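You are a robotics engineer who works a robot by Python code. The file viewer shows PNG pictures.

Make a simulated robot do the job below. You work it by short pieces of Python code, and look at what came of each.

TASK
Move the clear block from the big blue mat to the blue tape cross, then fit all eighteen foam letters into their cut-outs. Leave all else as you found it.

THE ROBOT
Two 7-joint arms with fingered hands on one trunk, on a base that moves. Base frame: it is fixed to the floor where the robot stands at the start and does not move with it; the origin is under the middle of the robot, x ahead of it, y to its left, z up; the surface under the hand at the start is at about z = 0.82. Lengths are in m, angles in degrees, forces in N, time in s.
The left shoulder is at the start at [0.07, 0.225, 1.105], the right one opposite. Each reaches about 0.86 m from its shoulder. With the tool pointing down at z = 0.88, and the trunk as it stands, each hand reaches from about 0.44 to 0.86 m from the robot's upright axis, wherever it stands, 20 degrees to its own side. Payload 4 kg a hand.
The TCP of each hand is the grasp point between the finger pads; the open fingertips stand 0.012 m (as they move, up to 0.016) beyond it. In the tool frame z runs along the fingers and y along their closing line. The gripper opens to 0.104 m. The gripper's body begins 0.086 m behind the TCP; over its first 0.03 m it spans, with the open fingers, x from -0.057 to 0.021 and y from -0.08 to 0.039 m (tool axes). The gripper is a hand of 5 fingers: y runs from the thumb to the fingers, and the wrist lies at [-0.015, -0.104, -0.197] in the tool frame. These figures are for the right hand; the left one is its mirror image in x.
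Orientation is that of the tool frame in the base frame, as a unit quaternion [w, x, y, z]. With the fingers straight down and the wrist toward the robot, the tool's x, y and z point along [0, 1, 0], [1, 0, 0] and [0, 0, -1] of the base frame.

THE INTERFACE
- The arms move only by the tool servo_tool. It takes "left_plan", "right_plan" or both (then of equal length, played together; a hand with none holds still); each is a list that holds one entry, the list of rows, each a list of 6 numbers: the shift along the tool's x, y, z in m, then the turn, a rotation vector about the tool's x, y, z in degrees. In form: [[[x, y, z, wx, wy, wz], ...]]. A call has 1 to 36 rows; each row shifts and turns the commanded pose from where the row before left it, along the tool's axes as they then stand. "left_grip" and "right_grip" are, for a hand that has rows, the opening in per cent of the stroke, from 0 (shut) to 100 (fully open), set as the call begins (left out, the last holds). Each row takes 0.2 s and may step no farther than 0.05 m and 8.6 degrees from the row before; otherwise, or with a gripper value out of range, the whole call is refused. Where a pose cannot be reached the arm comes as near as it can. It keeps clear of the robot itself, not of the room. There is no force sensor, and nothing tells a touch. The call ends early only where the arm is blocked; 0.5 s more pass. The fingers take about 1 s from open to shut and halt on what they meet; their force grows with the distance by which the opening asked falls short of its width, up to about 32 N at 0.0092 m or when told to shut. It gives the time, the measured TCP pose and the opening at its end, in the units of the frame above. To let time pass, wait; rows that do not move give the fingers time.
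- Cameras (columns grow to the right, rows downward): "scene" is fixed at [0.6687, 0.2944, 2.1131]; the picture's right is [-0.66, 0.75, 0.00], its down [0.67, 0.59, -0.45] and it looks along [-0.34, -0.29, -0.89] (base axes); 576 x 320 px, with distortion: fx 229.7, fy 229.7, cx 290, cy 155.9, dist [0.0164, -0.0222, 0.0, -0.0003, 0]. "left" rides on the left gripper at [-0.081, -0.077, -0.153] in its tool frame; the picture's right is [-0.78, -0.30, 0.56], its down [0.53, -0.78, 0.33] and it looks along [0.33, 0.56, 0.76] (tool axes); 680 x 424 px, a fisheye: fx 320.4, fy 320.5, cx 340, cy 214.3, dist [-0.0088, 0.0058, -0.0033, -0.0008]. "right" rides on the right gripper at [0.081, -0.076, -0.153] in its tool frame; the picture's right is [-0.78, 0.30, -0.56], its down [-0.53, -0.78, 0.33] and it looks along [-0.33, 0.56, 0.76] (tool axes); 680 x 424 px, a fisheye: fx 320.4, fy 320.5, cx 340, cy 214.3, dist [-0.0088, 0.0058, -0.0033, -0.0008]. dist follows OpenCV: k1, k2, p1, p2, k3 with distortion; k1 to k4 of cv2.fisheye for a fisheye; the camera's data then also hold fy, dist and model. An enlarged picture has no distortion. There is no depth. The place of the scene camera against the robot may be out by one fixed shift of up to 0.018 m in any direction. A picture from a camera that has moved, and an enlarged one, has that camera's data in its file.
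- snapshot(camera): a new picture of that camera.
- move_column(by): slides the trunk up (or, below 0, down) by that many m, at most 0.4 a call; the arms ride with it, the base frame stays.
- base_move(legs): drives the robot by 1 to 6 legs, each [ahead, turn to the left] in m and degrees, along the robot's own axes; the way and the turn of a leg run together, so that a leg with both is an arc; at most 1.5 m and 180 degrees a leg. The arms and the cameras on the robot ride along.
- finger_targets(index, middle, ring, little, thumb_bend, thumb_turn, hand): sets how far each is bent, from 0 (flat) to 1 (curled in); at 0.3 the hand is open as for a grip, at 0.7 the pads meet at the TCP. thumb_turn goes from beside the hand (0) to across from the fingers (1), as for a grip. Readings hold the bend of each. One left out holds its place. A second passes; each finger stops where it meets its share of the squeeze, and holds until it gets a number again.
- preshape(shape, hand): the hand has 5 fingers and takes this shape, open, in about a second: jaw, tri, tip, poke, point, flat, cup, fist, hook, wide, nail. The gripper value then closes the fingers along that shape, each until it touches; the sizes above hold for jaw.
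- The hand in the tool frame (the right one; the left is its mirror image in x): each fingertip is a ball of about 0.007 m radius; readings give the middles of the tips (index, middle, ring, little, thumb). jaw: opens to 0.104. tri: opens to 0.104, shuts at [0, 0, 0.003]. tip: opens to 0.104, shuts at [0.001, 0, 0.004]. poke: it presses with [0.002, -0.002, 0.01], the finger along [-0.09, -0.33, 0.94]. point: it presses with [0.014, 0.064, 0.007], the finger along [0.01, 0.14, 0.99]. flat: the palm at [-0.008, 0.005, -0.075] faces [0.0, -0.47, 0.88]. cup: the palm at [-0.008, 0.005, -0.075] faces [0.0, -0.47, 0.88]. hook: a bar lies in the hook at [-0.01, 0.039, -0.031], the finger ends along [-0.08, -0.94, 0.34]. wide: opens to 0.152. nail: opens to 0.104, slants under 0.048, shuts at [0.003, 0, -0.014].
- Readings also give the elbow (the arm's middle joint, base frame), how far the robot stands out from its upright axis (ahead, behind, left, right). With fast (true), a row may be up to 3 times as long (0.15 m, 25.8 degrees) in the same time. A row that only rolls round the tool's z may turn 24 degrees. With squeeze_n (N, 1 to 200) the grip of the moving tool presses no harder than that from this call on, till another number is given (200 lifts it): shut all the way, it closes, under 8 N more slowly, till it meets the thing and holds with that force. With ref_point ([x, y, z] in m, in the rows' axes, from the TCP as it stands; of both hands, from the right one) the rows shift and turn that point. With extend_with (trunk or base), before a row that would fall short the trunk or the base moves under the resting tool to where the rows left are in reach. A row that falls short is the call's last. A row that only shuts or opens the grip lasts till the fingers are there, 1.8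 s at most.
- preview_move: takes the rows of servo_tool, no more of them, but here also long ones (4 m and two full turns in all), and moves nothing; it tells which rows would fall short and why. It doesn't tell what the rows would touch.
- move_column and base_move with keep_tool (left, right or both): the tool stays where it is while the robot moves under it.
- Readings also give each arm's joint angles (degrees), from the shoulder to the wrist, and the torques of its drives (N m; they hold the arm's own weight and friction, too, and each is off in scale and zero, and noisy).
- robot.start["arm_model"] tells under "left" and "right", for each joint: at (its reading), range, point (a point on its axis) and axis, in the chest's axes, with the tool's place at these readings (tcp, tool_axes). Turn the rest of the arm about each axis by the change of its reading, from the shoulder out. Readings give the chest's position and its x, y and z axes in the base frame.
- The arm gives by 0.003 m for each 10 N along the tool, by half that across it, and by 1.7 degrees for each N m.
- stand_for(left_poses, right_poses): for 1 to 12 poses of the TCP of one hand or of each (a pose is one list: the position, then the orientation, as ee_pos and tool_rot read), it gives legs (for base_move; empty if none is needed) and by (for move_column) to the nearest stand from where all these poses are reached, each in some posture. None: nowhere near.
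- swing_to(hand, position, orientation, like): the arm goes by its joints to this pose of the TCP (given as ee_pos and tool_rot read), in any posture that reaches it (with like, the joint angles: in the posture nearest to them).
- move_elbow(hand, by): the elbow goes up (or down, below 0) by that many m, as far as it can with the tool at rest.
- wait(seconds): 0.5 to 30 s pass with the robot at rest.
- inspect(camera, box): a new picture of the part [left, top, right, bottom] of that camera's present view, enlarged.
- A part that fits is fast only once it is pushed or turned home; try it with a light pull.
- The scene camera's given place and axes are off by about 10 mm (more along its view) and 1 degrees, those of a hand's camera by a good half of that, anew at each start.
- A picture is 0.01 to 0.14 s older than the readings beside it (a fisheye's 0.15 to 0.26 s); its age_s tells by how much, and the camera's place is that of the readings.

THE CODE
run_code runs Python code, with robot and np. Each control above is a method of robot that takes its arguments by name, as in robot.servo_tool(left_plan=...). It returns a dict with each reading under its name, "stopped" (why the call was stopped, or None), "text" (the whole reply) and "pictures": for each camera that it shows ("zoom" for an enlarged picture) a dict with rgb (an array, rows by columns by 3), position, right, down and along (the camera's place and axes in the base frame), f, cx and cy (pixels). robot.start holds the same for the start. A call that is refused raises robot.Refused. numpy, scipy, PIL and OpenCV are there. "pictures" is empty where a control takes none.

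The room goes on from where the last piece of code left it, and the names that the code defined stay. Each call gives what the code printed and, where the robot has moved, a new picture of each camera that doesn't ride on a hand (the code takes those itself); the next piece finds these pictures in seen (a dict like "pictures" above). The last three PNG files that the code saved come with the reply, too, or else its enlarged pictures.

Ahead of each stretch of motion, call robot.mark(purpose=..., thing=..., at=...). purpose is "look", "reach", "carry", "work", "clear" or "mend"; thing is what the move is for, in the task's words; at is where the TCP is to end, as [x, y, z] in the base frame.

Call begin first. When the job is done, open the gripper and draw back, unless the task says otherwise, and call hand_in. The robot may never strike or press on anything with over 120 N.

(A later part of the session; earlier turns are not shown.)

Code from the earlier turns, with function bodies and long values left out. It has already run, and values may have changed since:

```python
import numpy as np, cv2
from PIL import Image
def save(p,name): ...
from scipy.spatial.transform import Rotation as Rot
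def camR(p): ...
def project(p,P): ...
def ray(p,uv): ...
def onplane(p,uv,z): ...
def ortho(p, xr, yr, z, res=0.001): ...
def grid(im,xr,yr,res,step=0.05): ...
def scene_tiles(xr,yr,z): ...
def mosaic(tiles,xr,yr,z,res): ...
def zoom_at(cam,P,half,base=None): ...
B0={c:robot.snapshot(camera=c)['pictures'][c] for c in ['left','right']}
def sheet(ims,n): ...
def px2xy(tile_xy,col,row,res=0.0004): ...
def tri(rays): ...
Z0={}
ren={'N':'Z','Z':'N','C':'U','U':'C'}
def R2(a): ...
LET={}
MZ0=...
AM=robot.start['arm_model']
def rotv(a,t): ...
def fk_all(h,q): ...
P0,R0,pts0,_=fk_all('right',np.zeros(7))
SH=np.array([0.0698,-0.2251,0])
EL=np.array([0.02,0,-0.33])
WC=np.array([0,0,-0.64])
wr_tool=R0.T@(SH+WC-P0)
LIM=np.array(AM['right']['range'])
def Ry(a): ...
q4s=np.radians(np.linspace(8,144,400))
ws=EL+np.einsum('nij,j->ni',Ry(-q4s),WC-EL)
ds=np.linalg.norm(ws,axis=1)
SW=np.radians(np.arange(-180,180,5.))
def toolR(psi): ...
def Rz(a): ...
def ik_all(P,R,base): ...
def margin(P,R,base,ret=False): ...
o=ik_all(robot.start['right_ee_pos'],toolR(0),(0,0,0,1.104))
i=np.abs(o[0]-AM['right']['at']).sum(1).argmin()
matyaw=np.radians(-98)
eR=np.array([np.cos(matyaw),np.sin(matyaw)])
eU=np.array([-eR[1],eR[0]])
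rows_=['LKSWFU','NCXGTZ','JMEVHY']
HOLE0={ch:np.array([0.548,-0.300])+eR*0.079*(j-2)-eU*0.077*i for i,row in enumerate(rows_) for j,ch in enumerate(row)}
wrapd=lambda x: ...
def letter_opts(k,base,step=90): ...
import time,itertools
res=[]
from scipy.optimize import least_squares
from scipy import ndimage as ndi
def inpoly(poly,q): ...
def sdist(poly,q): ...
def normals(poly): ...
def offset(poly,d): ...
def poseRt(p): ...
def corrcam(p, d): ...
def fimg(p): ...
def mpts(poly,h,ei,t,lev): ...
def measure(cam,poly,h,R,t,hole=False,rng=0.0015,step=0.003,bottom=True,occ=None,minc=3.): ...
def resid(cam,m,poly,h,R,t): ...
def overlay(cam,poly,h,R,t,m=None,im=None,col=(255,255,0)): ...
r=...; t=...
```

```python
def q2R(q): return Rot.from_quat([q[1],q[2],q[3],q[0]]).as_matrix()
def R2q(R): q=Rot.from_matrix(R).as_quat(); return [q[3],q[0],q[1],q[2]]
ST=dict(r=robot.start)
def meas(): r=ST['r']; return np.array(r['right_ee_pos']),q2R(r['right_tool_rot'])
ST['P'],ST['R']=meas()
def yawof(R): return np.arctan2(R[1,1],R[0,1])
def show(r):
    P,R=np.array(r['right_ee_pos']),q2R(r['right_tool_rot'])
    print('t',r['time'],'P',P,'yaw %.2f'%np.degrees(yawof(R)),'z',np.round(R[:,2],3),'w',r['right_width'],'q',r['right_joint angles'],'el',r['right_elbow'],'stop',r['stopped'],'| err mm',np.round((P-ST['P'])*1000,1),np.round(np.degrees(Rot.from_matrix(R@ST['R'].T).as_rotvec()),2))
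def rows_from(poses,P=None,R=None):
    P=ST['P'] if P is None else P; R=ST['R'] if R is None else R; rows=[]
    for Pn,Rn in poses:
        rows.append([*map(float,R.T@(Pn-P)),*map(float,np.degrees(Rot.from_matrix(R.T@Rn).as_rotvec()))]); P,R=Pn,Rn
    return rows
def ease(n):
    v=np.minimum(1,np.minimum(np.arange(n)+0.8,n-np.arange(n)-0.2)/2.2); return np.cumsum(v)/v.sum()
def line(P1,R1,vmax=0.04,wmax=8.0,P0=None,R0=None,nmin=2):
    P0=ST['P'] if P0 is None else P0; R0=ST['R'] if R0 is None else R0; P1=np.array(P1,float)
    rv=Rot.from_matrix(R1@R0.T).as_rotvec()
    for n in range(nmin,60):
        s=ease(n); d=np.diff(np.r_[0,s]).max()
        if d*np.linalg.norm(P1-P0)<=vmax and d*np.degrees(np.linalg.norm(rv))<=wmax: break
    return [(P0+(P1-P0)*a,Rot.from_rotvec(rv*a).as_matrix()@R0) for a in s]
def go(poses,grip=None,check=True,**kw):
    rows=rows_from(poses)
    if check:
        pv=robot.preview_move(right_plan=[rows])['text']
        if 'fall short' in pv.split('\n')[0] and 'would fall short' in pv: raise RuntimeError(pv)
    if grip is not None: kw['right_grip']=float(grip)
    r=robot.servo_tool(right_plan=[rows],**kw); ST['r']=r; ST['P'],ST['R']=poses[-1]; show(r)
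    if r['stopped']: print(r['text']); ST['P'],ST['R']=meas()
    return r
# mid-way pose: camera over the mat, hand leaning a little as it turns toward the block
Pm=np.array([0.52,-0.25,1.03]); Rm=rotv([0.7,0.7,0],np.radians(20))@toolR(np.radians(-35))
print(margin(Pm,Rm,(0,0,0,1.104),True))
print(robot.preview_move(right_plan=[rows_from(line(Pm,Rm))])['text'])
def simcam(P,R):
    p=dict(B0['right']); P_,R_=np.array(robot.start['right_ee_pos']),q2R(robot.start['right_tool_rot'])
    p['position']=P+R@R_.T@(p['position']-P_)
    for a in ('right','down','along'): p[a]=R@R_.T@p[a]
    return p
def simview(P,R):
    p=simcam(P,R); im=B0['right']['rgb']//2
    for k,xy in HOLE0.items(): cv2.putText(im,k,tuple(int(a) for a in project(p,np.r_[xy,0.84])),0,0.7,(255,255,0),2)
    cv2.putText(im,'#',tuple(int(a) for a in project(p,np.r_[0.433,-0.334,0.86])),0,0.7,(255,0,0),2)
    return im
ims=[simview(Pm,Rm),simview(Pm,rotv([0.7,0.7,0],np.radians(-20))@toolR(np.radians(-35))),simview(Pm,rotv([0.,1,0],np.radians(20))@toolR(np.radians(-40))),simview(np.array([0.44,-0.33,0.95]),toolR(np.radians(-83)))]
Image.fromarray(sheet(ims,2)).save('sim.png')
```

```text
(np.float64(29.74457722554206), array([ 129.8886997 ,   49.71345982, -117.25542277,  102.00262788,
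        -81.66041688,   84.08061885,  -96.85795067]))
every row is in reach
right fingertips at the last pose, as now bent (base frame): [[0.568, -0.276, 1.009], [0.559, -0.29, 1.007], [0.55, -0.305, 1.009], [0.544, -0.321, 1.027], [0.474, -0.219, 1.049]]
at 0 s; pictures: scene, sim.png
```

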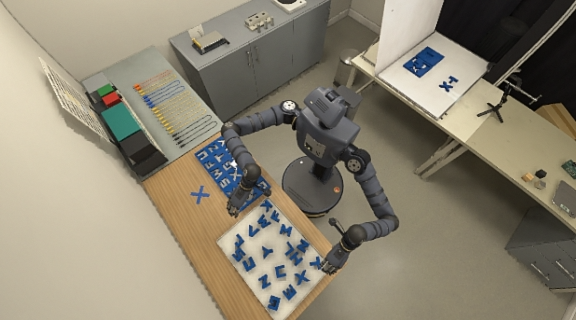

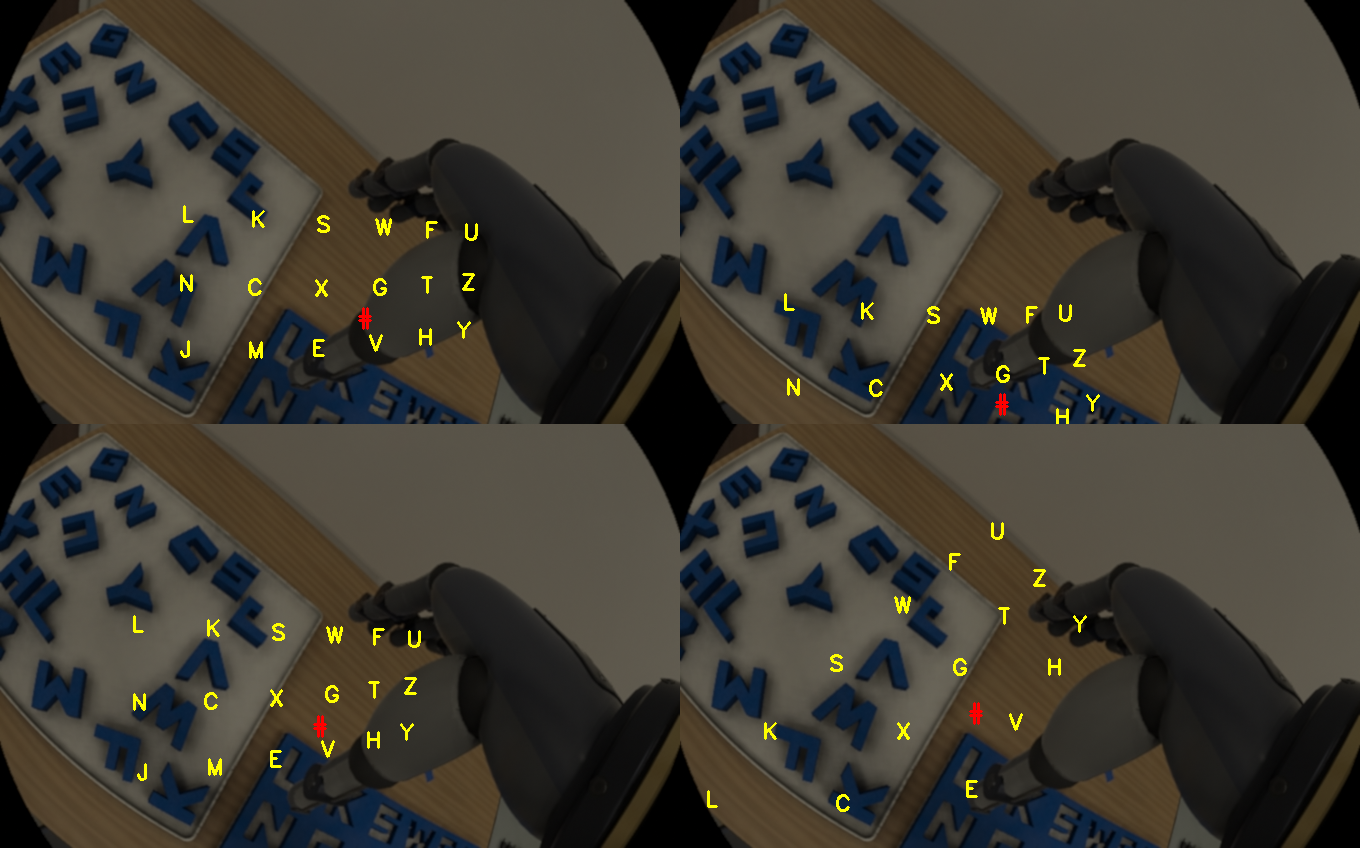

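```python
Pm=np.array([0.49,-0.25,1.02]); Rm=rotv([0.,1,0],np.radians(20))@toolR(np.radians(-42))
robot.mark(purpose='reach',thing='clear block',at=[0.433,-0.334,0.87])
r=robot.preshape(shape='tri',hand='right'); ST['r']=r
print(r['right_fingertips'],r['right_bend'],r['right_width'],r['right_ee_pos'])
r=go(line(Pm,Rm),grip=72)
print(r['text'])
b=robot.snapshot(camera='right')['pictures']['right']; save(b,'r.png')
```

```text
[[0.0078, 0.058, 0.0031], [-0.0089, 0.0589, 0.0044], [-0.0254, -0.0068, -0.0502], [-0.0358, -0.0087, -0.0546], [-0.0007, -0.0585, 0.0021]] [0.31, 0.3, 0.92, 0.92, 0.3, 0.97] 0.1021 [0.5835, -0.0477, 1.0554]
t 3.0 P [ 0.4904 -0.2515  1.021 ] yaw -43.70 z [-0.338 -0.002 -0.941] w 0.0739 q [121.6, 43.9, -107.9, 103.7, -88.3, 104.1, -88.8] el [0.2847, -0.4412, 1.2298] stop None | err mm [ 0.4 -1.5  1. ] [-0.09 -0.25  0.05]
time: 3.0
left_ee_pos: [0.4837, 0.3871, 0.9807]
left_tool_rot: [0.0, 0.707, 0.707, 0.0]
left_width: 0.1037
left_shape: jaw
left_bend: [0.3, 0.3, 0.3, 0.3, 0.3, 0.97]
left_fingertips: [[-0.0056, 0.0577, 0.0026], [0.0113, 0.0594, 0.0047], [0.0284, 0.0603, -0.0006], [0.0427, 0.0569, -0.0187], [-0.0006, -0.0595, 0.0025]]
left_joint angles: [31.5, 60.6, 0.2, 118.0, 61.3, -98.4, 24.3]
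left_joint torques: [10.21, 8.3, 5.86, 1.41, -0.43, 0.77, 0.02]
left_elbow: [0.1704, 0.5131, 0.974]
right_ee_pos: [0.4904, -0.2515, 1.021]
right_tool_rot: [-0.069, 0.9, 0.401, -0.157]
right_width: 0.0739
right_shape: tri
right_bend: [0.41, 0.41, 0.95, 0.96, 0.42, 0.99]
right_fingertips: [[0.0083, 0.0452, 0.0044], [-0.0081, 0.0436, 0.0043], [-0.0247, -0.0073, -0.0552], [-0.0362, -0.0077, -0.0622], [-0.0004, -0.0456, 0.0027]]
right_joint angles: [121.6, 43.9, -107.9, 103.7, -88.3, 104.1, -88.8]
right_joint torques: [12.62, -4.12, 6.25, -1.56, -0.39, 0.34, -0.07]
right_elbow: [0.2847, -0.4412, 1.2298]
right joints allow a turn about the tool's z of: [70.0, -70.0]
trunk travel left (down, up): [-0.6, 0.34]
robot x, y, heading: [0.0002, -0.0003, 0.1]
stands out: [0.561, 0.27, 0.591, 0.515]
chest position: [0.0002, -0.0001, 1.1043]
chest axes: [[1.0, 0.0, -0.0002], [0.0, 1.0, 0.0002], [0.0002, -0.0002, 1.0]]
at 3 s; pictures: scene, r.png
```

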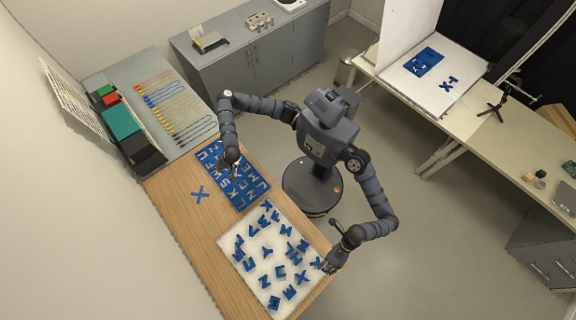

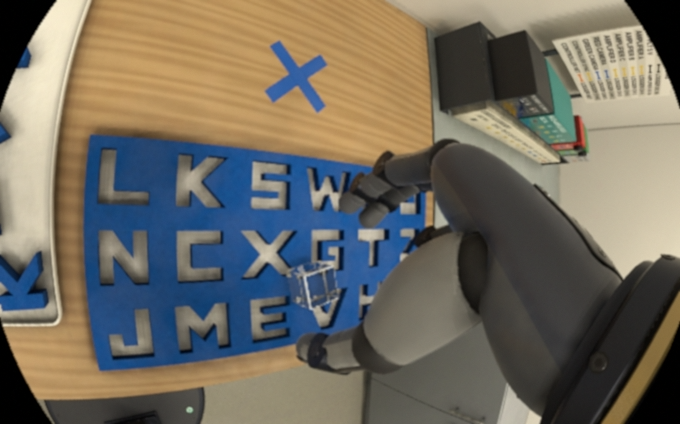

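```python
VIEWS=[]  # dict(cam, pics{key:pic}, r)
VIEWS.append(dict(cam='left',pics={('L',ren.get(k,k)):p for (c,k),p in Z0.items() if c=='left'},r=robot.start))
VIEWS.append(dict(cam='right',pics={('L',ren.get(k,k)):p for (c,k),p in Z0.items() if c=='right'},r=robot.start))
for key,p in zip([('H','N'),('H','C'),('H','S'),('H','L'),('H','F')],MZ0): VIEWS[1]['pics'][key]=p
def grab(targets,half=0.042):
    b=robot.snapshot(camera='right')['pictures']['right']; pics={}
    for key,P in targets.items():
        uv=project(b,np.array(P)); 
        if 25<uv[0]<560 and 10<uv[1]<415 and np.hypot(uv[0]-340,uv[1]-214)<300:
            pics[key]=zoom_at('right',P,half,b)
    v=dict(cam='right',pics=pics,r=ST['r'],base=b); VIEWS.append(v); return v
v=grab({('H',k):[*xy,0.84] for k,xy in HOLE0.items()})
pb=zoom_at('right',[0.433,-0.334,0.86],0.045,b); save(pb,'blk.png')
xr=(0.33,0.65);yr=(-0.6,-0.05)
Image.fromarray(grid(mosaic(list(v['pics'].values()),xr,yr,0.84,0.0004),xr,yr,0.0004)).save('mat_r.png')
T1=scene_tiles((0.33,0.8),yr,0.83)
Image.fromarray(grid(mosaic(T1,xr,yr,0.84,0.0004),xr,yr,0.0004)).save('mat_s.png')
pcross=zoom_at('right',[0.69,-0.355,0.825],0.07,b)
```

```text
at 3 s; pictures: blk.png, mat_r.png, mat_s.png
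```

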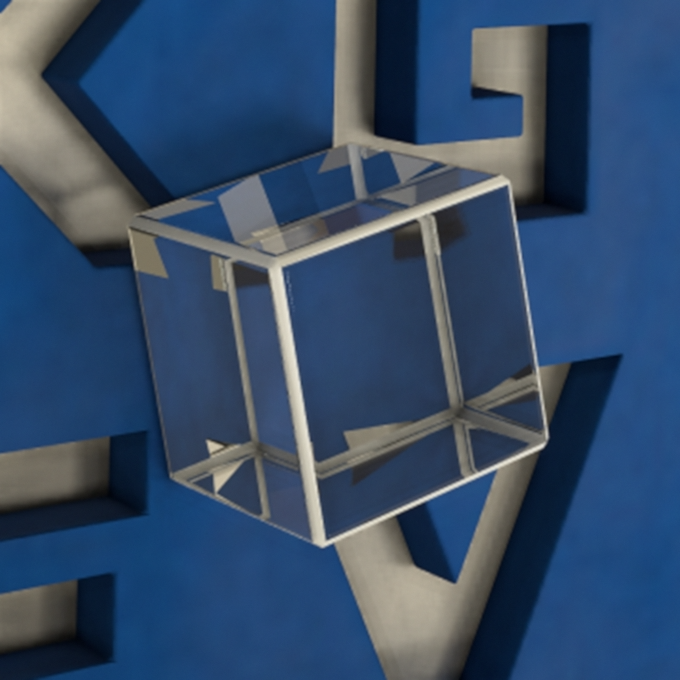

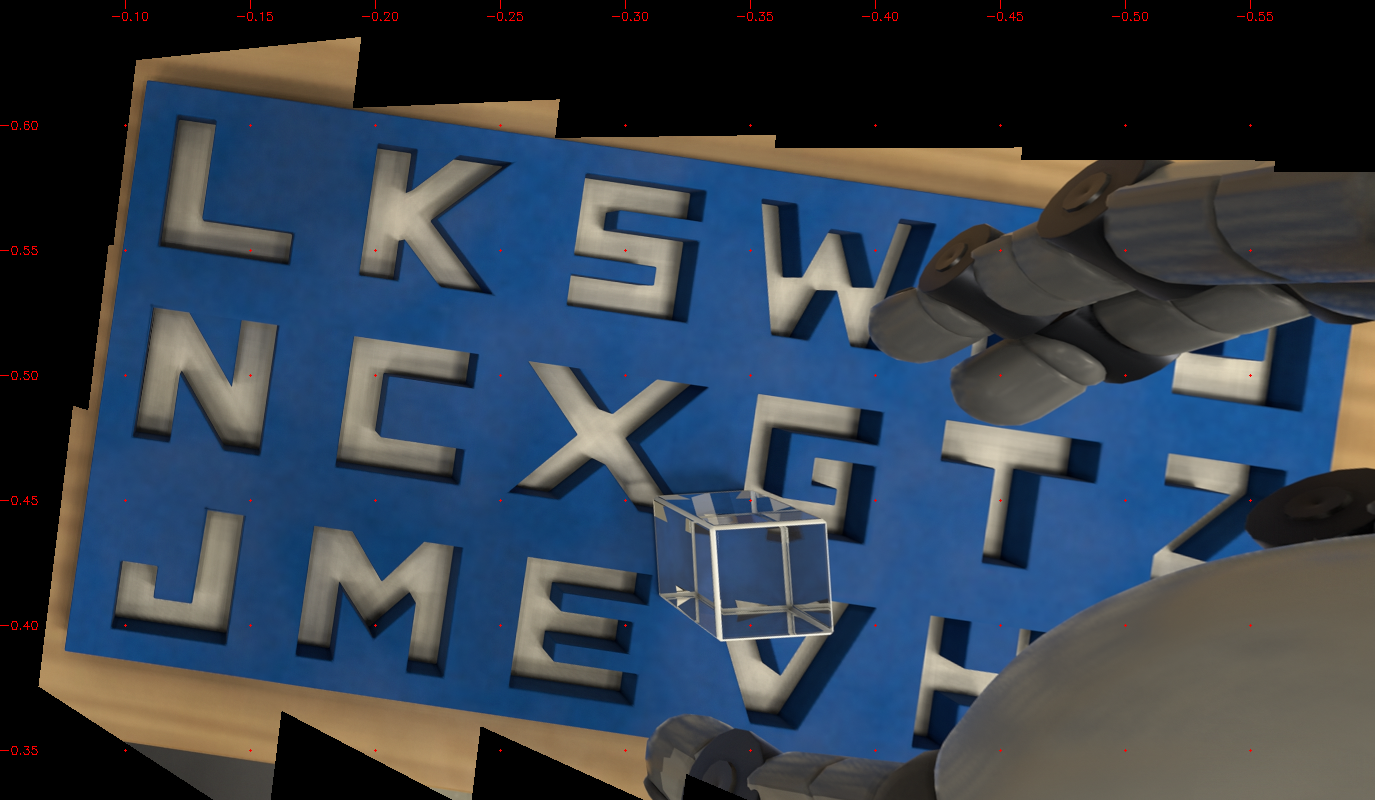

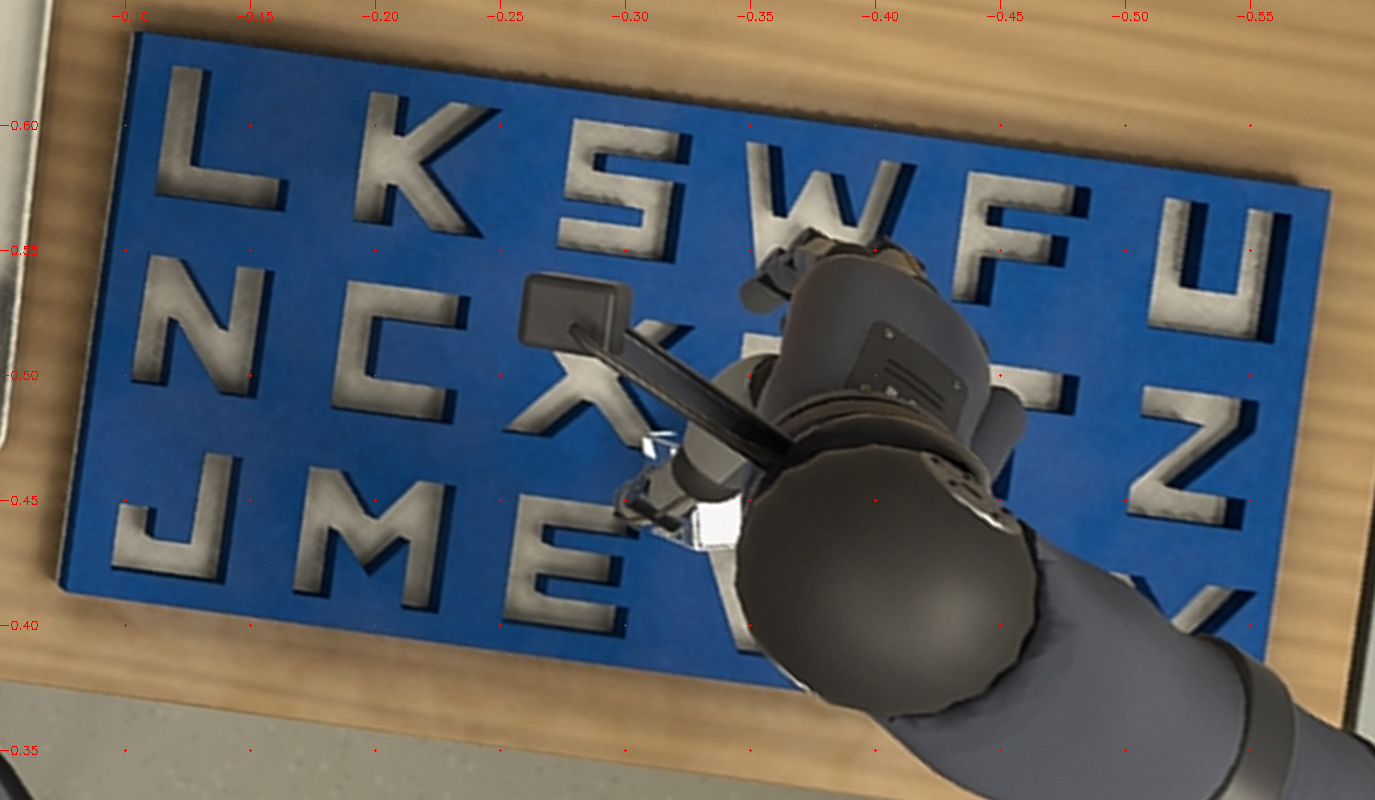

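```python
r=go(line([0.433,-0.333,0.93],toolR(np.radians(-86.3))))
print(r['right_fingertips'])
v=grab({('H',k):[*xy,0.84] for k,xy in HOLE0.items()}); b=v['base']; save(b,'r.png')
pb2=zoom_at('right',[0.433,-0.333,0.86],0.045,b); save(pb2,'blk.png')
Image.fromarray(grid(mosaic(list(v['pics'].values()),xr,yr,0.84,0.0004),xr,yr,0.0004)).save('mat_r.png')
```

```text
t 5.1 P [ 0.433  -0.3349  0.9324] yaw -86.22 z [-0.002 -0.    -1.   ] w 0.0739 q [122.4, 54.7, -123.7, 122.7, -97.6, 106.6, -33.1] el [0.2475, -0.4843, 1.2034] stop None | err mm [ 0.  -1.9  2.4] [-0.    0.11  0.08]
[[0.0083, 0.0452, 0.0044], [-0.0081, 0.0436, 0.0043], [-0.0247, -0.0073, -0.0552], [-0.0362, -0.0077, -0.0622], [-0.0004, -0.0456, 0.0027]]
at 5 s; pictures: scene, r.png, blk.png, mat_r.png
```

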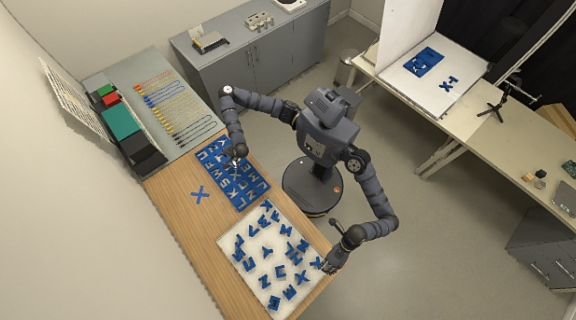

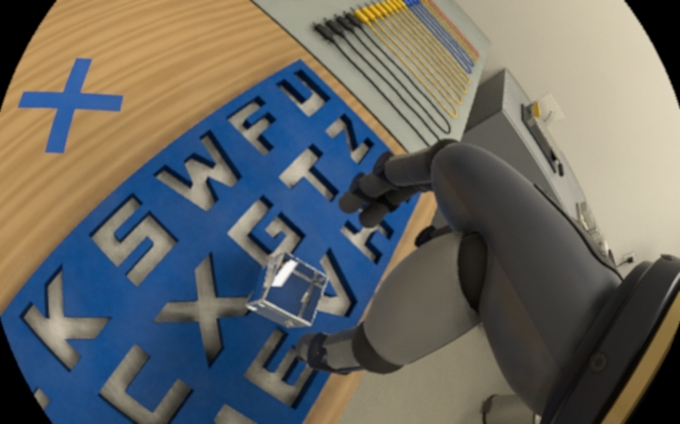

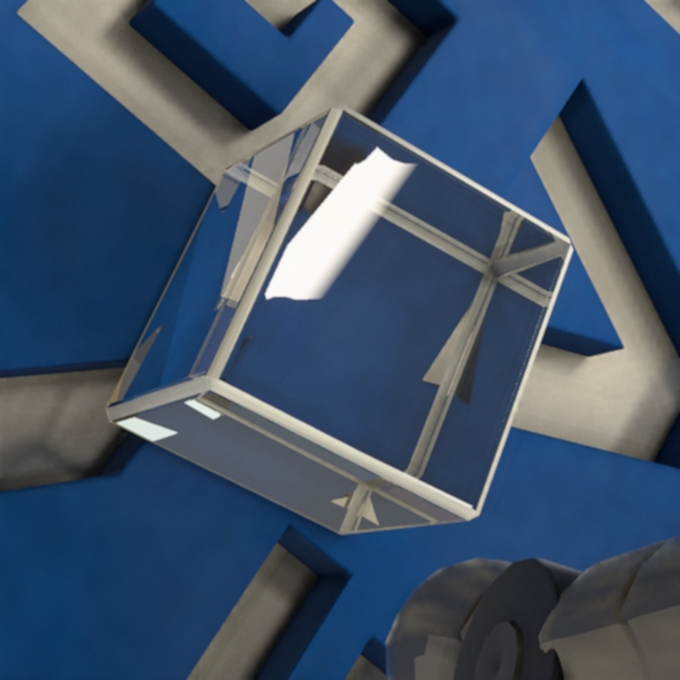

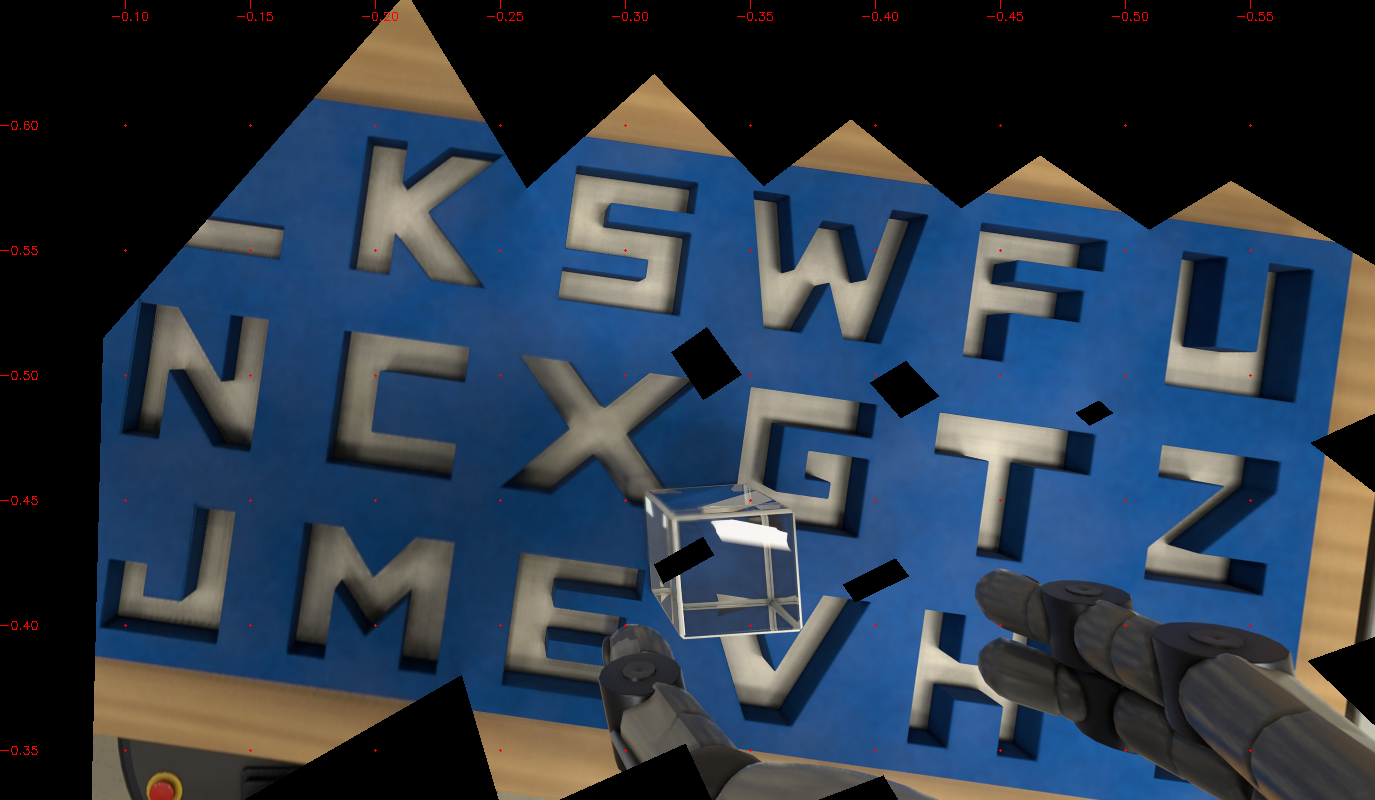

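```python
def samples(cam,poly,h,R,t,hole=False,step=0.003):
    n,l=normals(poly); ei=[];tt=[];lev=[]; C=R.T@(cam['position']-t)
    for i in range(len(poly)):
        m=max(1,int((l[i]-0.003)/step)); ts=(0.0015+(np.arange(m)+0.5)/m*(l[i]-0.003))/l[i]
        face=(C[:2]-poly[i])@n[i]*(-1 if hole else 1)/C[2]*h
        ei+=[i]*m;tt+=list(ts);lev+=[0]*m
        if face>0.0015: ei+=[i]*m;tt+=list(ts);lev+=[1]*m
    ei=np.array(ei,int);tt=np.array(tt);lev=np.array(lev,float)
    P=mpts(poly,h,ei,tt,lev); ok=np.ones(len(P),bool); b=lev>0
    if b.any():
        fr=np.array([0.3,0.6,1.0])[:,None,None]; Q=P[b][None,:,:2]+(C[:2]-P[b][:,:2])[None]*fr*h/(C[2]+h)
        sd=sdist(poly,Q)*(-1 if hole else 1); ok[b]=(sd[:2]>0.0001).all(0)&(sd[2]>0.001)
    return P[ok],np.c_[-n[ei,1],n[ei,0],np.zeros(len(ei))][ok]
def coarse(cam,poly,h,pose,hole=False,rng=0.012,yaws=(0,)):
    R,t=poseRt(pose); sc=cam['f']/((t-cam['position'])@cam['along'])
    im=cv2.GaussianBlur(np.log(cam['rgb'].astype(np.float32)+12),(0,0),max(1,sc*0.0005))
    gx=cv2.Sobel(im,cv2.CV_32F,1,0)/8*sc*0.001; gy=cv2.Sobel(im,cv2.CV_32F,0,1)/8*sc*0.001
    g=np.arange(-rng,rng+1e-6,0.0007); D=np.stack(np.meshgrid(g,g,[0.],indexing='ij'),-1).reshape(-1,3); best=(-1,None)
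    for dy in yaws:
        p=np.array(pose,float); p[3]+=np.radians(dy); R,t=poseRt(p)
        P,E=samples(cam,poly,h,R,t,hole); Pw=P@R.T+t
        tv=project(cam,Pw+E@R.T*0.001)-project(cam,Pw); tv/=np.linalg.norm(tv,axis=1)[:,None]
        uv=project(cam,Pw[None]+D[:,None]).astype(np.float32)
        a=cv2.remap(gx,uv[...,0],uv[...,1],cv2.INTER_LINEAR)*tv[None,:,1,None]-cv2.remap(gy,uv[...,0],uv[...,1],cv2.INTER_LINEAR)*tv[None,:,0,None]
        s=np.minimum(np.linalg.norm(a,axis=-1),0.3).mean(1); i=s.argmax()
        if s[i]>best[0]: p[:3]+=D[i]; best=(s[i],p)
    return best[1],best[0]
def fitpose(cam,poly,h,pose,hole=False,free=(0,1,2,3,4,5),sig=(20,20,10,100,20,20),rngs=(0.002,0.001,0.0006),occ=None,prior=None):
    pose=np.array(pose,float); p0=pose.copy() if prior is None else np.array(prior,float); free=list(free); sig=np.array(sig,float)
    for rng in rngs:
        m=measure(cam,poly,h,*poseRt(pose),hole=hole,rng=rng,occ=occ)
        if m is None or len(m['t'])<8: return None,None,None
        def f(x):
            p=p0.copy(); p[free]+=x/1000; return np.r_[resid(cam,m,poly,h,*poseRt(p)),0.3*x/sig[free]]
        s=least_squares(f,(pose-p0)[free]*1000,loss='cauchy',f_scale=max(0.12,rng*150))
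        pose=p0.copy(); pose[free]+=s.x/1000
    return pose,m,resid(cam,m,poly,h,*poseRt(pose))
for k,L in LET.items():
    q=L['poly1']; L['poly']=(q-(q.min(0)+q.max(0))/2)*0.0505/np.ptp(q[:,1])
TH=0.0208; CL=0.001; DEP=0.013
OBS=[]
for vi,v in enumerate(VIEWS):
    for (kind,k),p in v['pics'].items():
        hole=kind=='H'
        poly=offset(LET[k]['poly'],CL) if hole else LET[k]['poly']
        pose=np.r_[HOLE0[k],0.84,matyaw,0,0] if hole else LET[k]['pose']
        h=DEP if hole else TH
        p1,s=coarse(p,poly,h,pose,hole,rng=0.016 if not hole else 0.012)
        p2,m,r=fitpose(p,poly,h,p1,hole)
        if m is None: print(vi,kind,k,'none'); continue
        inl=(np.abs(r)<0.3).mean()
        print(vi,kind,k,round(s,2),np.round(p2[:3],4),np.round(np.degrees(p2[3:]),1),len(r),round(inl,2))
        OBS.append(dict(vi=vi,kind=kind,k=k,pic=p,m=m,inl=inl,pose=p2,s=s))
```

```text
0 L G 0.3 [0.7873 0.3205 0.8532] [-66.5   0.2   0.1] 119 1.0
0 L Z 0.3 [0.7546 0.2277 0.8508] [1.601e+02 4.000e-01 1.000e-01] 94 0.98
0 L U 0.28 [0.7505 0.1158 0.8489] [162.1   0.7  -0.3] 107 0.87
0 L E 0.3 [0.7077 0.3471 0.8541] [-98.2   0.6   0.4] 106 0.93
0 L C 0.29 [0.672  0.2576 0.851 ] [1.429e+02 1.000e-01 0.000e+00] 111 1.0
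0 L Y 0.29 [0.6465 0.149  0.8503] [-128.1    0.5   -0.2] 76 1.0
0 L V 0.29 [0.6289 0.0214 0.8491] [107.7   0.8  -0.2] 96 0.98
0 L X 0.3 [0.6254 0.3524 0.8514] [-30.8   0.   -0.1] 94 1.0
0 L H 0.3 [0.5796 0.2801 0.85  ] [-98.7   0.    0. ] 63 1.0
0 L L 0.29 [0.5725 0.2148 0.8498] [-102.4    0.5    0.5] 88 0.97
0 L W 0.27 [0.5537 0.031  0.8496] [82.8  0.3 -0.4] 115 0.84
0 L T 0.3 [0.5337 0.3637 0.8544] [48.2  0.3  0.2] 91 0.99
0 L N 0.29 [0.51   0.2674 0.8511] [-172.2    0.4    0.2] 115 0.99
0 L M 0.3 [0.5087 0.1511 0.8511] [113.1   0.5  -0. ] 99 1.0
0 L F 0.28 [0.4864 0.0639 0.8496] [-167.1    1.     0. ] 78 1.0
1 L G 0.27 [0.7897 0.3217 0.8631] [-65.9  -0.4   0.1] 116 1.0
1 L Z 0.3 [0.7567 0.2302 0.8613] [160.8  -0.5   0.2] 97 0.99
1 L U 0.29 [0.753  0.1196 0.8599] [ 1.624e+02 -1.000e-01 -0.000e+00] 111 1.0
1 L S 0.3 [0.7556 0.0499 0.8609] [-93.  -0.  -0.] 92 1.0
1 L J 0.3 [ 0.7128 -0.0023  0.8597] [ 1.749e+02 -0.000e+00 -1.000e-01] 77 1.0
1 L E 0.3 [0.7119 0.3501 0.8605] [-97.8  -0.   -0. ] 118 1.0
1 L C 0.29 [0.6741 0.2593 0.861 ] [ 1.435e+02 -1.000e-01  0.000e+00] 93 1.0
1 L Y 0.29 [0.6499 0.1511 0.8595] [-127.7   -0.3   -0.2] 71 1.0
1 L V 0.3 [0.6327 0.0234 0.8594] [ 1.081e+02  0.000e+00 -1.000e-01] 76 1.0
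1 L X 0.29 [0.6274 0.356  0.8585] [-30.5  -0.4  -0.5] 108 0.89
1 L H 0.3 [0.5811 0.2822 0.8593] [-98.1  -0.2   0. ] 91 0.98
1 L L 0.3 [0.5749 0.2173 0.8586] [-101.8   -0.2    0.3] 57 0.98
1 L W 0.29 [0.5573 0.0319 0.8609] [83.   0.3 -0.3] 73 0.9
1 L M 0.29 [0.5119 0.151  0.8609] [113.5  -0.4  -0.4] 117 0.99
1 L F 0.3 [0.4898 0.0648 0.857 ] [-1.666e+02 -5.000e-01 -1.000e-01] 57 1.0
1 L K 0.3 [ 0.4859 -0.0147  0.8593] [-3.2  0.3 -0.4] 82 1.0
1 H N 0.29 [ 0.4913 -0.1319  0.8405] [-98.3  -3.   -0.2] 107 0.94
1 H C 0.19 [ 0.4802 -0.2224  0.8254] [-98.5  -5.2   1.4] 57 0.86
1 H S 0.28 [ 0.5447 -0.2966  0.8487] [-97.9  -0.6  -0.5] 116 0.71
1 H L 0.22 [ 0.5671 -0.14    0.8467] [-98.3  -1.4  -0.3] 61 0.9
1 H F 0.3 [ 0.5225 -0.457   0.8467] [-97.6  -0.2  -0.7] 90 0.84
2 H L 0.29 [ 0.574  -0.1425  0.8446] [-99.   -8.8  -0.5] 47 1.0
2 H K 0.3 [ 0.5623 -0.2221  0.8454] [-97.9  -1.1  -1. ] 107 1.0
2 H S 0.28 [ 0.5507 -0.3007  0.8478] [-98.3  -2.    0.1] 116 0.85
2 H W 0.27 [ 0.5394 -0.38    0.8475] [-98.6  -2.1  -0.1] 105 0.77
2 H F none
2 H U 0.16 [ 0.5148 -0.5502  0.8384] [-97.9  -2.    0.1] 43 0.86
2 H N 0.3 [ 0.4979 -0.1324  0.8447] [-98.4   0.1  -0.2] 78 0.96
2 H C 0.29 [ 0.4866 -0.2115  0.8444] [-98.3  -2.6   1.1] 95 0.91
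2 H X 0.29 [ 0.4746 -0.2932  0.8407] [-98.1  -2.    1.1] 105 0.95
2 H G 0.27 [ 0.464  -0.3703  0.8458] [-98.1  -3.    0.1] 97 0.82
2 H T 0.29 [ 0.4525 -0.4516  0.844 ] [-98.1  -2.1   0.2] 76 0.82
2 H Z 0.2 [ 0.4416 -0.5258  0.8491] [-98.3  -0.1   0.1] 46 0.85
2 H J 0.29 [ 0.4207 -0.1217  0.8383] [-99.1   1.8   1.2] 57 0.89
2 H M 0.27 [ 0.4123 -0.2001  0.8466] [-98.4  -2.4   0.5] 113 0.87
2 H E 0.29 [ 0.4002 -0.2794  0.8459] [-97.7  -1.2  -0.2] 108 0.81
2 H V 0.24 [ 0.3871 -0.3621  0.8408] [-100.4   -2.7    4.6] 61 0.9
2 H H 0.19 [ 0.3761 -0.4394  0.8439] [-98.6   1.6  -0. ] 48 0.88
2 H Y none
3 H K 0.3 [ 0.565  -0.2199  0.8431] [-98.1   1.5  -1.2] 91 0.77
3 H S 0.27 [ 0.5525 -0.2996  0.8474] [-98.   -1.8  -0.8] 133 0.77
3 H W 0.27 [ 0.542  -0.3797  0.8449] [-98.   -2.6  -0.1] 121 0.76
3 H F 0.29 [ 0.5305 -0.4583  0.8464] [-97.7  -0.1  -0.6] 92 0.88
3 H U 0.3 [ 0.5192 -0.5365  0.8474] [-97.9  -0.2   0.2] 82 0.99
3 H C 0.28 [ 0.4884 -0.2101  0.8464] [-98.1   1.6  -1. ] 86 0.95
3 H X 0.28 [ 0.4772 -0.29    0.8423] [-97.9  -1.1   0.9] 59 0.98
3 H G 0.26 [ 0.4664 -0.3683  0.8466] [-98.1  -2.5   1. ] 94 0.9
3 H T 0.29 [ 0.4542 -0.4549  0.8378] [-97.5  -4.2   0.4] 61 0.98
3 H Z 0.29 [ 0.4444 -0.5253  0.8481] [-98.   -0.    0.5] 63 0.9
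3 H E 0.26 [ 0.4029 -0.2785  0.8476] [-97.8  -0.8   1.2] 88 0.83
3 H V 0.23 [ 0.3852 -0.3618  0.837 ] [-97.7  -2.7   1. ] 66 0.92
3 H H 0.24 [ 0.3759 -0.4426  0.8395] [-98.6  -2.7   1.2] 70 0.9
3 H Y none
at 5 s; pictures: none, as the robot has not moved
```

```python
PAR={};PRI={}
def addp(key,val,sig,mean=None):
    PAR[key]=np.array(val,float).ravel(); PRI[key]=(PAR[key].copy() if mean is None else np.array(mean,float),np.broadcast_to(np.array(sig,float),PAR[key].shape))
for c in ('left','right'): addp(('he',c),np.zeros(6),[5,5,5,8,8,8])
for k,L in LET.items():
    addp(('Lp',k),np.r_[L['pose'][:2],L['pose'][3]]*1000,[50,50,200]); addp(('Hp',k),HOLE0[k]*1000,50)
    addp(('sh',k),np.zeros(L['poly'].size),0.7); addp(('hs',k),np.zeros(L['poly'].size),0.1)
addp('zL',[853],20);addp('zH',[843],20);addp('th',[20.8],2);addp('dep',[13],3);addp('cl',[1],1);addp('my',[matyaw*1000],50)
def viewcam(pic,v,he,vw):
    q=corrcam(pic,he/1000); T=np.array(v['r'][v['cam']+'_ee_pos']); Rv=Rot.from_rotvec(vw[3:]/1000).as_matrix()
    q['position']=T+vw[:3]/1000+Rv@(q['position']-T)
    for a in ('right','down','along'): q[a]=Rv@q[a]
    return q
def lpoly(k,P=None): P=PAR if P is None else P; return LET[k]['poly']+P['sh',k].reshape(-1,2)/1000
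def hpoly(k,P=None): P=PAR if P is None else P; return offset(lpoly(k,P),P['cl'][0]/1000)+P['hs',k].reshape(-1,2)/1000
def lpose(k,P=None): P=PAR if P is None else P; a=P['Lp',k]/1000; return np.array([a[0],a[1],P['zL'][0]/1000,a[2],0,0])
def hpose(k,P=None): P=PAR if P is None else P; a=P['Hp',k]/1000; return np.array([a[0],a[1],P['zH'][0]/1000,P['my'][0]/1000,0,0])
def obs_keys(o):
    k=o['k']; c=[('he',VIEWS[o['vi']]['cam']),('vw',o['vi']),('sh',k)]
    return c+([('Lp',k),'zL','th'] if o['kind']=='L' else [('Hp',k),'zH','dep','cl','my',('hs',k)])
def obs_model(o,P):
    v=VIEWS[o['vi']]; cam=viewcam(o['pic'],v,P['he',v['cam']],P['vw',o['vi']]); k=o['k']
    if o['kind']=='L': return cam,lpoly(k,P),P['th'][0]/1000,lpose(k,P)
    return cam,hpoly(k,P),P['dep'][0]/1000,hpose(k,P)
def obs_res(o,P):
    cam,poly,h,pose=obs_model(o,P); return resid(cam,o['m'],poly,h,*poseRt(pose))
def ba(obs,iters=3,c=0.15,fixed=(),sig=0.15):
    keys=[]
    for o in obs:
        for k in obs_keys(o):
            if k not in keys and not (k in fixed or (isinstance(k,tuple) and k[0] in fixed)): keys.append(k)
    idx={};n=0
    for k in keys: idx[k]=np.arange(n,n+len(PAR[k])); n+=len(PAR[k])
    for it in range(iters):
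        A=np.zeros((n,n));g=np.zeros(n); allr=[]
        for k in keys:
            mu,s=PRI[k]; A[idx[k],idx[k]]+=1/s**2; g[idx[k]]+=(PAR[k]-mu)/s**2
        for o in obs:
            r=obs_res(o,PAR); allr.append(r); J=[];I=[]
            for k in obs_keys(o):
                if k not in idx: continue
                for j in range(len(PAR[k])):
                    PAR[k][j]+=0.01; J.append((obs_res(o,PAR)-r)/0.01); PAR[k][j]-=0.01; I.append(idx[k][j])
            J=np.array(J).T; w=1/(1+(r/c)**2)/sig**2
            A[np.ix_(I,I)]+=J.T@(J*w[:,None]); g[I]+=J.T@(w*r)
        d=-np.linalg.solve(A,g)
        for k in keys: PAR[k]+=d[idx[k]]
    allr=np.concatenate(allr); C=np.sqrt(np.diag(np.linalg.inv(A)))
    print('n',len(allr),'med',np.median(np.abs(allr)).round(3),'inl',(np.abs(allr)<0.25).mean().round(3),'step',np.abs(d).max().round(2))
    return {k:C[idx[k]] for k in keys}
def remeasure(obs,rng):
    out=[]
    for o in obs:
        fimg(o['pic']); cam,poly,h,pose=obs_model(o,PAR); m=measure(cam,poly,h,*poseRt(pose),hole=o['kind']=='H',rng=rng)
        if m is not None: o['m']=m; out.append(o)
    return out
def report(C):
    for k in [('he','right'),('he','left'),'zL','zH','th','dep','cl','my']:
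        if k in C: print(k,PAR[k].round(2),'+-',C[k].round(2))
    for k in C:
        if k[0]=='vw': print(k,PAR[k].round(2))
for vi in range(len(VIEWS)): addp(('vw',vi),np.zeros(6),[.5,.5,.5,1.5,1.5,1.5])
t=time.time()
good=[o for o in OBS if o['s']>0.25]
ba(good,2,c=10,fixed=('sh','hs')); ba(good,3,c=0.5,fixed=('sh','hs'))
good=remeasure(OBS,0.002); ba(good,3,c=0.4,fixed=('hs',))
good=remeasure(OBS,0.001); C=ba(good,3,c=0.15); report(C); print(time.time()-t)
```

```text
n 5275 med 0.1 inl 0.863 step 0.95
n 5275 med 0.072 inl 0.931 step 0.05
n 5782 med 0.049 inl 0.959 step 0.66
n 5841 med 0.035 inl 0.978 step 0.25
('he', 'right') [  1.88   3.6    5.61   4.55  -6.9  -10.62] +- [1.1  0.72 1.45 2.04 1.13 2.62]
('he', 'left') [  0.38  -2.2   -5.12  -8.96   0.43 -15.34] +- [1.27 1.46 1.64 2.29 1.82 2.81]
zL [854.06] +- [1.78]
zH [844.63] +- [1.78]
th [21.08] +- [0.04]
dep [11.3] +- [0.03]
cl [0.82] +- [0.01]
my [-1699.02] +- [3.8]
('vw', 0) [-0.01 -0.03  0.04 -0.21  0.08  0.59]
('vw', 1) [ 0.36 -0.81 -0.66  1.26  1.9  -2.06]
('vw', 2) [-0.01  1.52 -0.05  0.5   0.38  4.  ]
('vw', 3) [-0.34 -0.67  0.67 -1.48  0.18 -1.38]
8.882930517196655
at 5 s; pictures: none, as the robot has not moved
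```

```python
def cal(pic): return corrcam(pic,PAR['he','right']/1000)
def drawtips(cam,r,im,col=(255,0,0)):
    P,R=np.array(r['right_ee_pos']),q2R(r['right_tool_rot'])
    for i in (0,1,4):
        c=P+R@np.array(r['right_fingertips'][i]); d=c-cam['position']; d/=np.linalg.norm(d); a=np.cross(d,[0,0,1.]);a/=np.linalg.norm(a); b_=np.cross(d,a)
        th=np.linspace(0,2*np.pi,40); uv=project(cam,c+0.007*(np.outer(np.cos(th),a)+np.outer(np.sin(th),b_)))
        cv2.polylines(im,[np.round(uv*16).astype(np.int32)],True,col,1,cv2.LINE_AA,4)
    return im
P,R=meas(); pt=zoom_at('right',P,0.058,b)
im=np.clip(pt['rgb']*1.6,0,255).astype(np.uint8); drawtips(cal(pt),ST['r'],im); drawtips(pt,ST['r'],im,(0,255,0))
pcross2=zoom_at('right',[0.69,-0.355,0.825],0.07,b)
Image.fromarray(np.hstack([im,pcross2['rgb']])).save('tips.png')
vc=lambda pic,vi:viewcam(pic,VIEWS[vi],PAR['he','right'],PAR['vw',vi])
def crossc(cam):
    a=cam['rgb'].astype(int); mk=(a[...,2]>a[...,0]+30); lab,n=ndi.label(mk); uv=project(cam,np.array([0.69,-0.355,0.83]))
    cs=ndi.center_of_mass(mk,lab,range(1,n+1)); i=np.argmin([np.hypot(c[1]-uv[0],c[0]-uv[1])+(1e4 if (lab==j+1).sum()<500 else 0) for j,c in enumerate(cs)])
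    im,ok=ortho(dict(cam,rgb=((lab==i+1)*255).astype(np.uint8)),(0.6,0.8),(-0.45,-0.25),0.83,0.0005); c=ndi.center_of_mass(im>128)
    P=np.array([0.8-c[0]*0.0005,-0.25-c[1]*0.0005,0.83]); d=P-cam['position']; return cam['position'],d/np.linalg.norm(d),P
a=crossc(vc(pcross,2)); c=crossc(vc(pcross2,3)); print(a[2],c[2],tri([a[:2],c[:2]]))
for uv1,uv2 in [((275,263),(213,382)),((510,178),(337,105)),((548,442),(574,242)),((321,547),(476,520)),((130,220),(104,415))]:
    c1,c2=vc(pb,2),vc(pb2,3); print(np.round(tri([(c1['position'],ray(c1,uv1)[0]),(c2['position'],ray(c2,uv2)[0])])[0],4))
for k in LET: print(k,np.round(np.ptp(lpoly(k),axis=0)*1000,2),np.round(hpose(k)[:2],4),np.abs(PAR['hs',k]).max().round(2))
```

```text
[ 0.68688881 -0.35363196  0.83      ] [ 0.68657507 -0.35391292  0.83      ] (array([ 0.68742915, -0.35438471,  0.82882506]), [np.float64(5.474576427918183e-06), np.float64(5.4745764277848194e-06)])
[ 0.451 -0.308  0.884]
[ 0.4549 -0.3448  0.8863]
[ 0.4158 -0.3496  0.8837]
[ 0.4132 -0.3103  0.8853]
[ 0.4515 -0.3074  0.847 ]
G [47.21 50.49] [ 0.4628 -0.369 ] 0.12
Z [44.16 50.57] [ 0.4425 -0.5259] 0.11
U [48.96 50.38] [ 0.5171 -0.5355] 0.11
S [45.78 50.45] [ 0.5476 -0.3001] 0.11
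J [44.69 50.25] [ 0.4185 -0.1239] 0.1
E [47.27 50.28] [ 0.3982 -0.2808] 0.19
C [47.4 50.5] [ 0.483  -0.2119] 0.29
Y [62.85 50.64] [ 0.3625 -0.5133] 0.0
V [62.94 50.37] [ 0.3831 -0.3565] 0.02
X [67.34 50.37] [ 0.4729 -0.2906] 0.1
H [48.9  50.45] [ 0.3727 -0.4371] 0.07
L [50.42 50.46] [ 0.5681 -0.1429] 0.04
W [66.26 50.48] [ 0.5376 -0.3785] 0.1
T [58.87 51.24] [ 0.4528 -0.4475] 0.04
N [49.07 50.29] [ 0.4928 -0.1334] 0.19
M [56.79 50.67] [ 0.4085 -0.2022] 0.09
F [47.5  50.32] [ 0.5272 -0.457 ] 0.07
K [50.29 50.36] [ 0.5579 -0.2215] 0.06
at 5 s; pictures: tips.png
```

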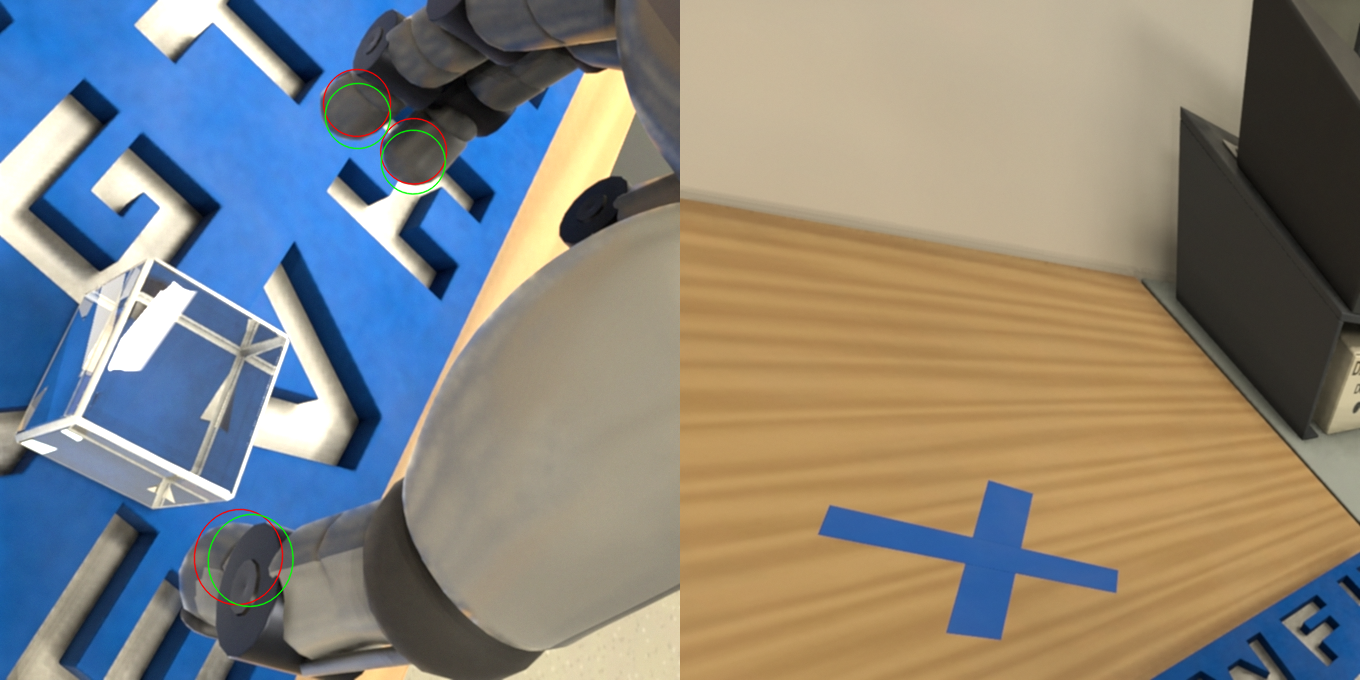

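```python
robot.mark(purpose='reach',thing='clear block',at=[0.4335,-0.3275,0.869])
r=go(line([0.4338,-0.3268,0.868],toolR(np.radians(-85.6)),vmax=0.02))
def grip(g,**kw):
    r=robot.servo_tool(right_plan=[[[0,0,0,0,0,0]]],right_grip=float(g),**kw); ST['r']=r; show(r); print('tips',[r['right_fingertips'][i] for i in (0,1,4)]); return r
r=grip(0,squeeze_n=12)
b=robot.snapshot(camera='right')['pictures']['right']; save(b,'r.png')
P,R=meas(); pt=zoom_at('right',P,0.05,b)
im=np.clip(pt['rgb']*1.6,0,255).astype(np.uint8); drawtips(cal(pt),ST['r'],im); Image.fromarray(im).save('tips.png')
```

```text
t 6.4 P [ 0.434  -0.3267  0.8691] yaw -85.53 z [-0.006 -0.    -1.   ] w 0.0739 q [115.1, 51.9, -127.7, 122.4, -103.4, 100.1, -27.8] el [0.2686, -0.4751, 1.1828] stop None | err mm [0.2 0.1 1.1] [-0.01  0.34  0.07]
t 8.7 P [ 0.434  -0.3269  0.8693] yaw -85.53 z [-0.006  0.002 -1.   ] w 0.0362 q [115.1, 52.0, -127.6, 122.4, -103.4, 100.1, -27.8] el [0.2686, -0.4751, 1.1828] stop None | err mm [ 0.2 -0.1  1.3] [0.1  0.35 0.07]
tips [[0.0073, 0.0228, 0.0033], [-0.009, 0.0234, 0.0044], [-0.0002, -0.0266, 0.0036]]
at 9 s; pictures: scene, r.png, tips.png
```

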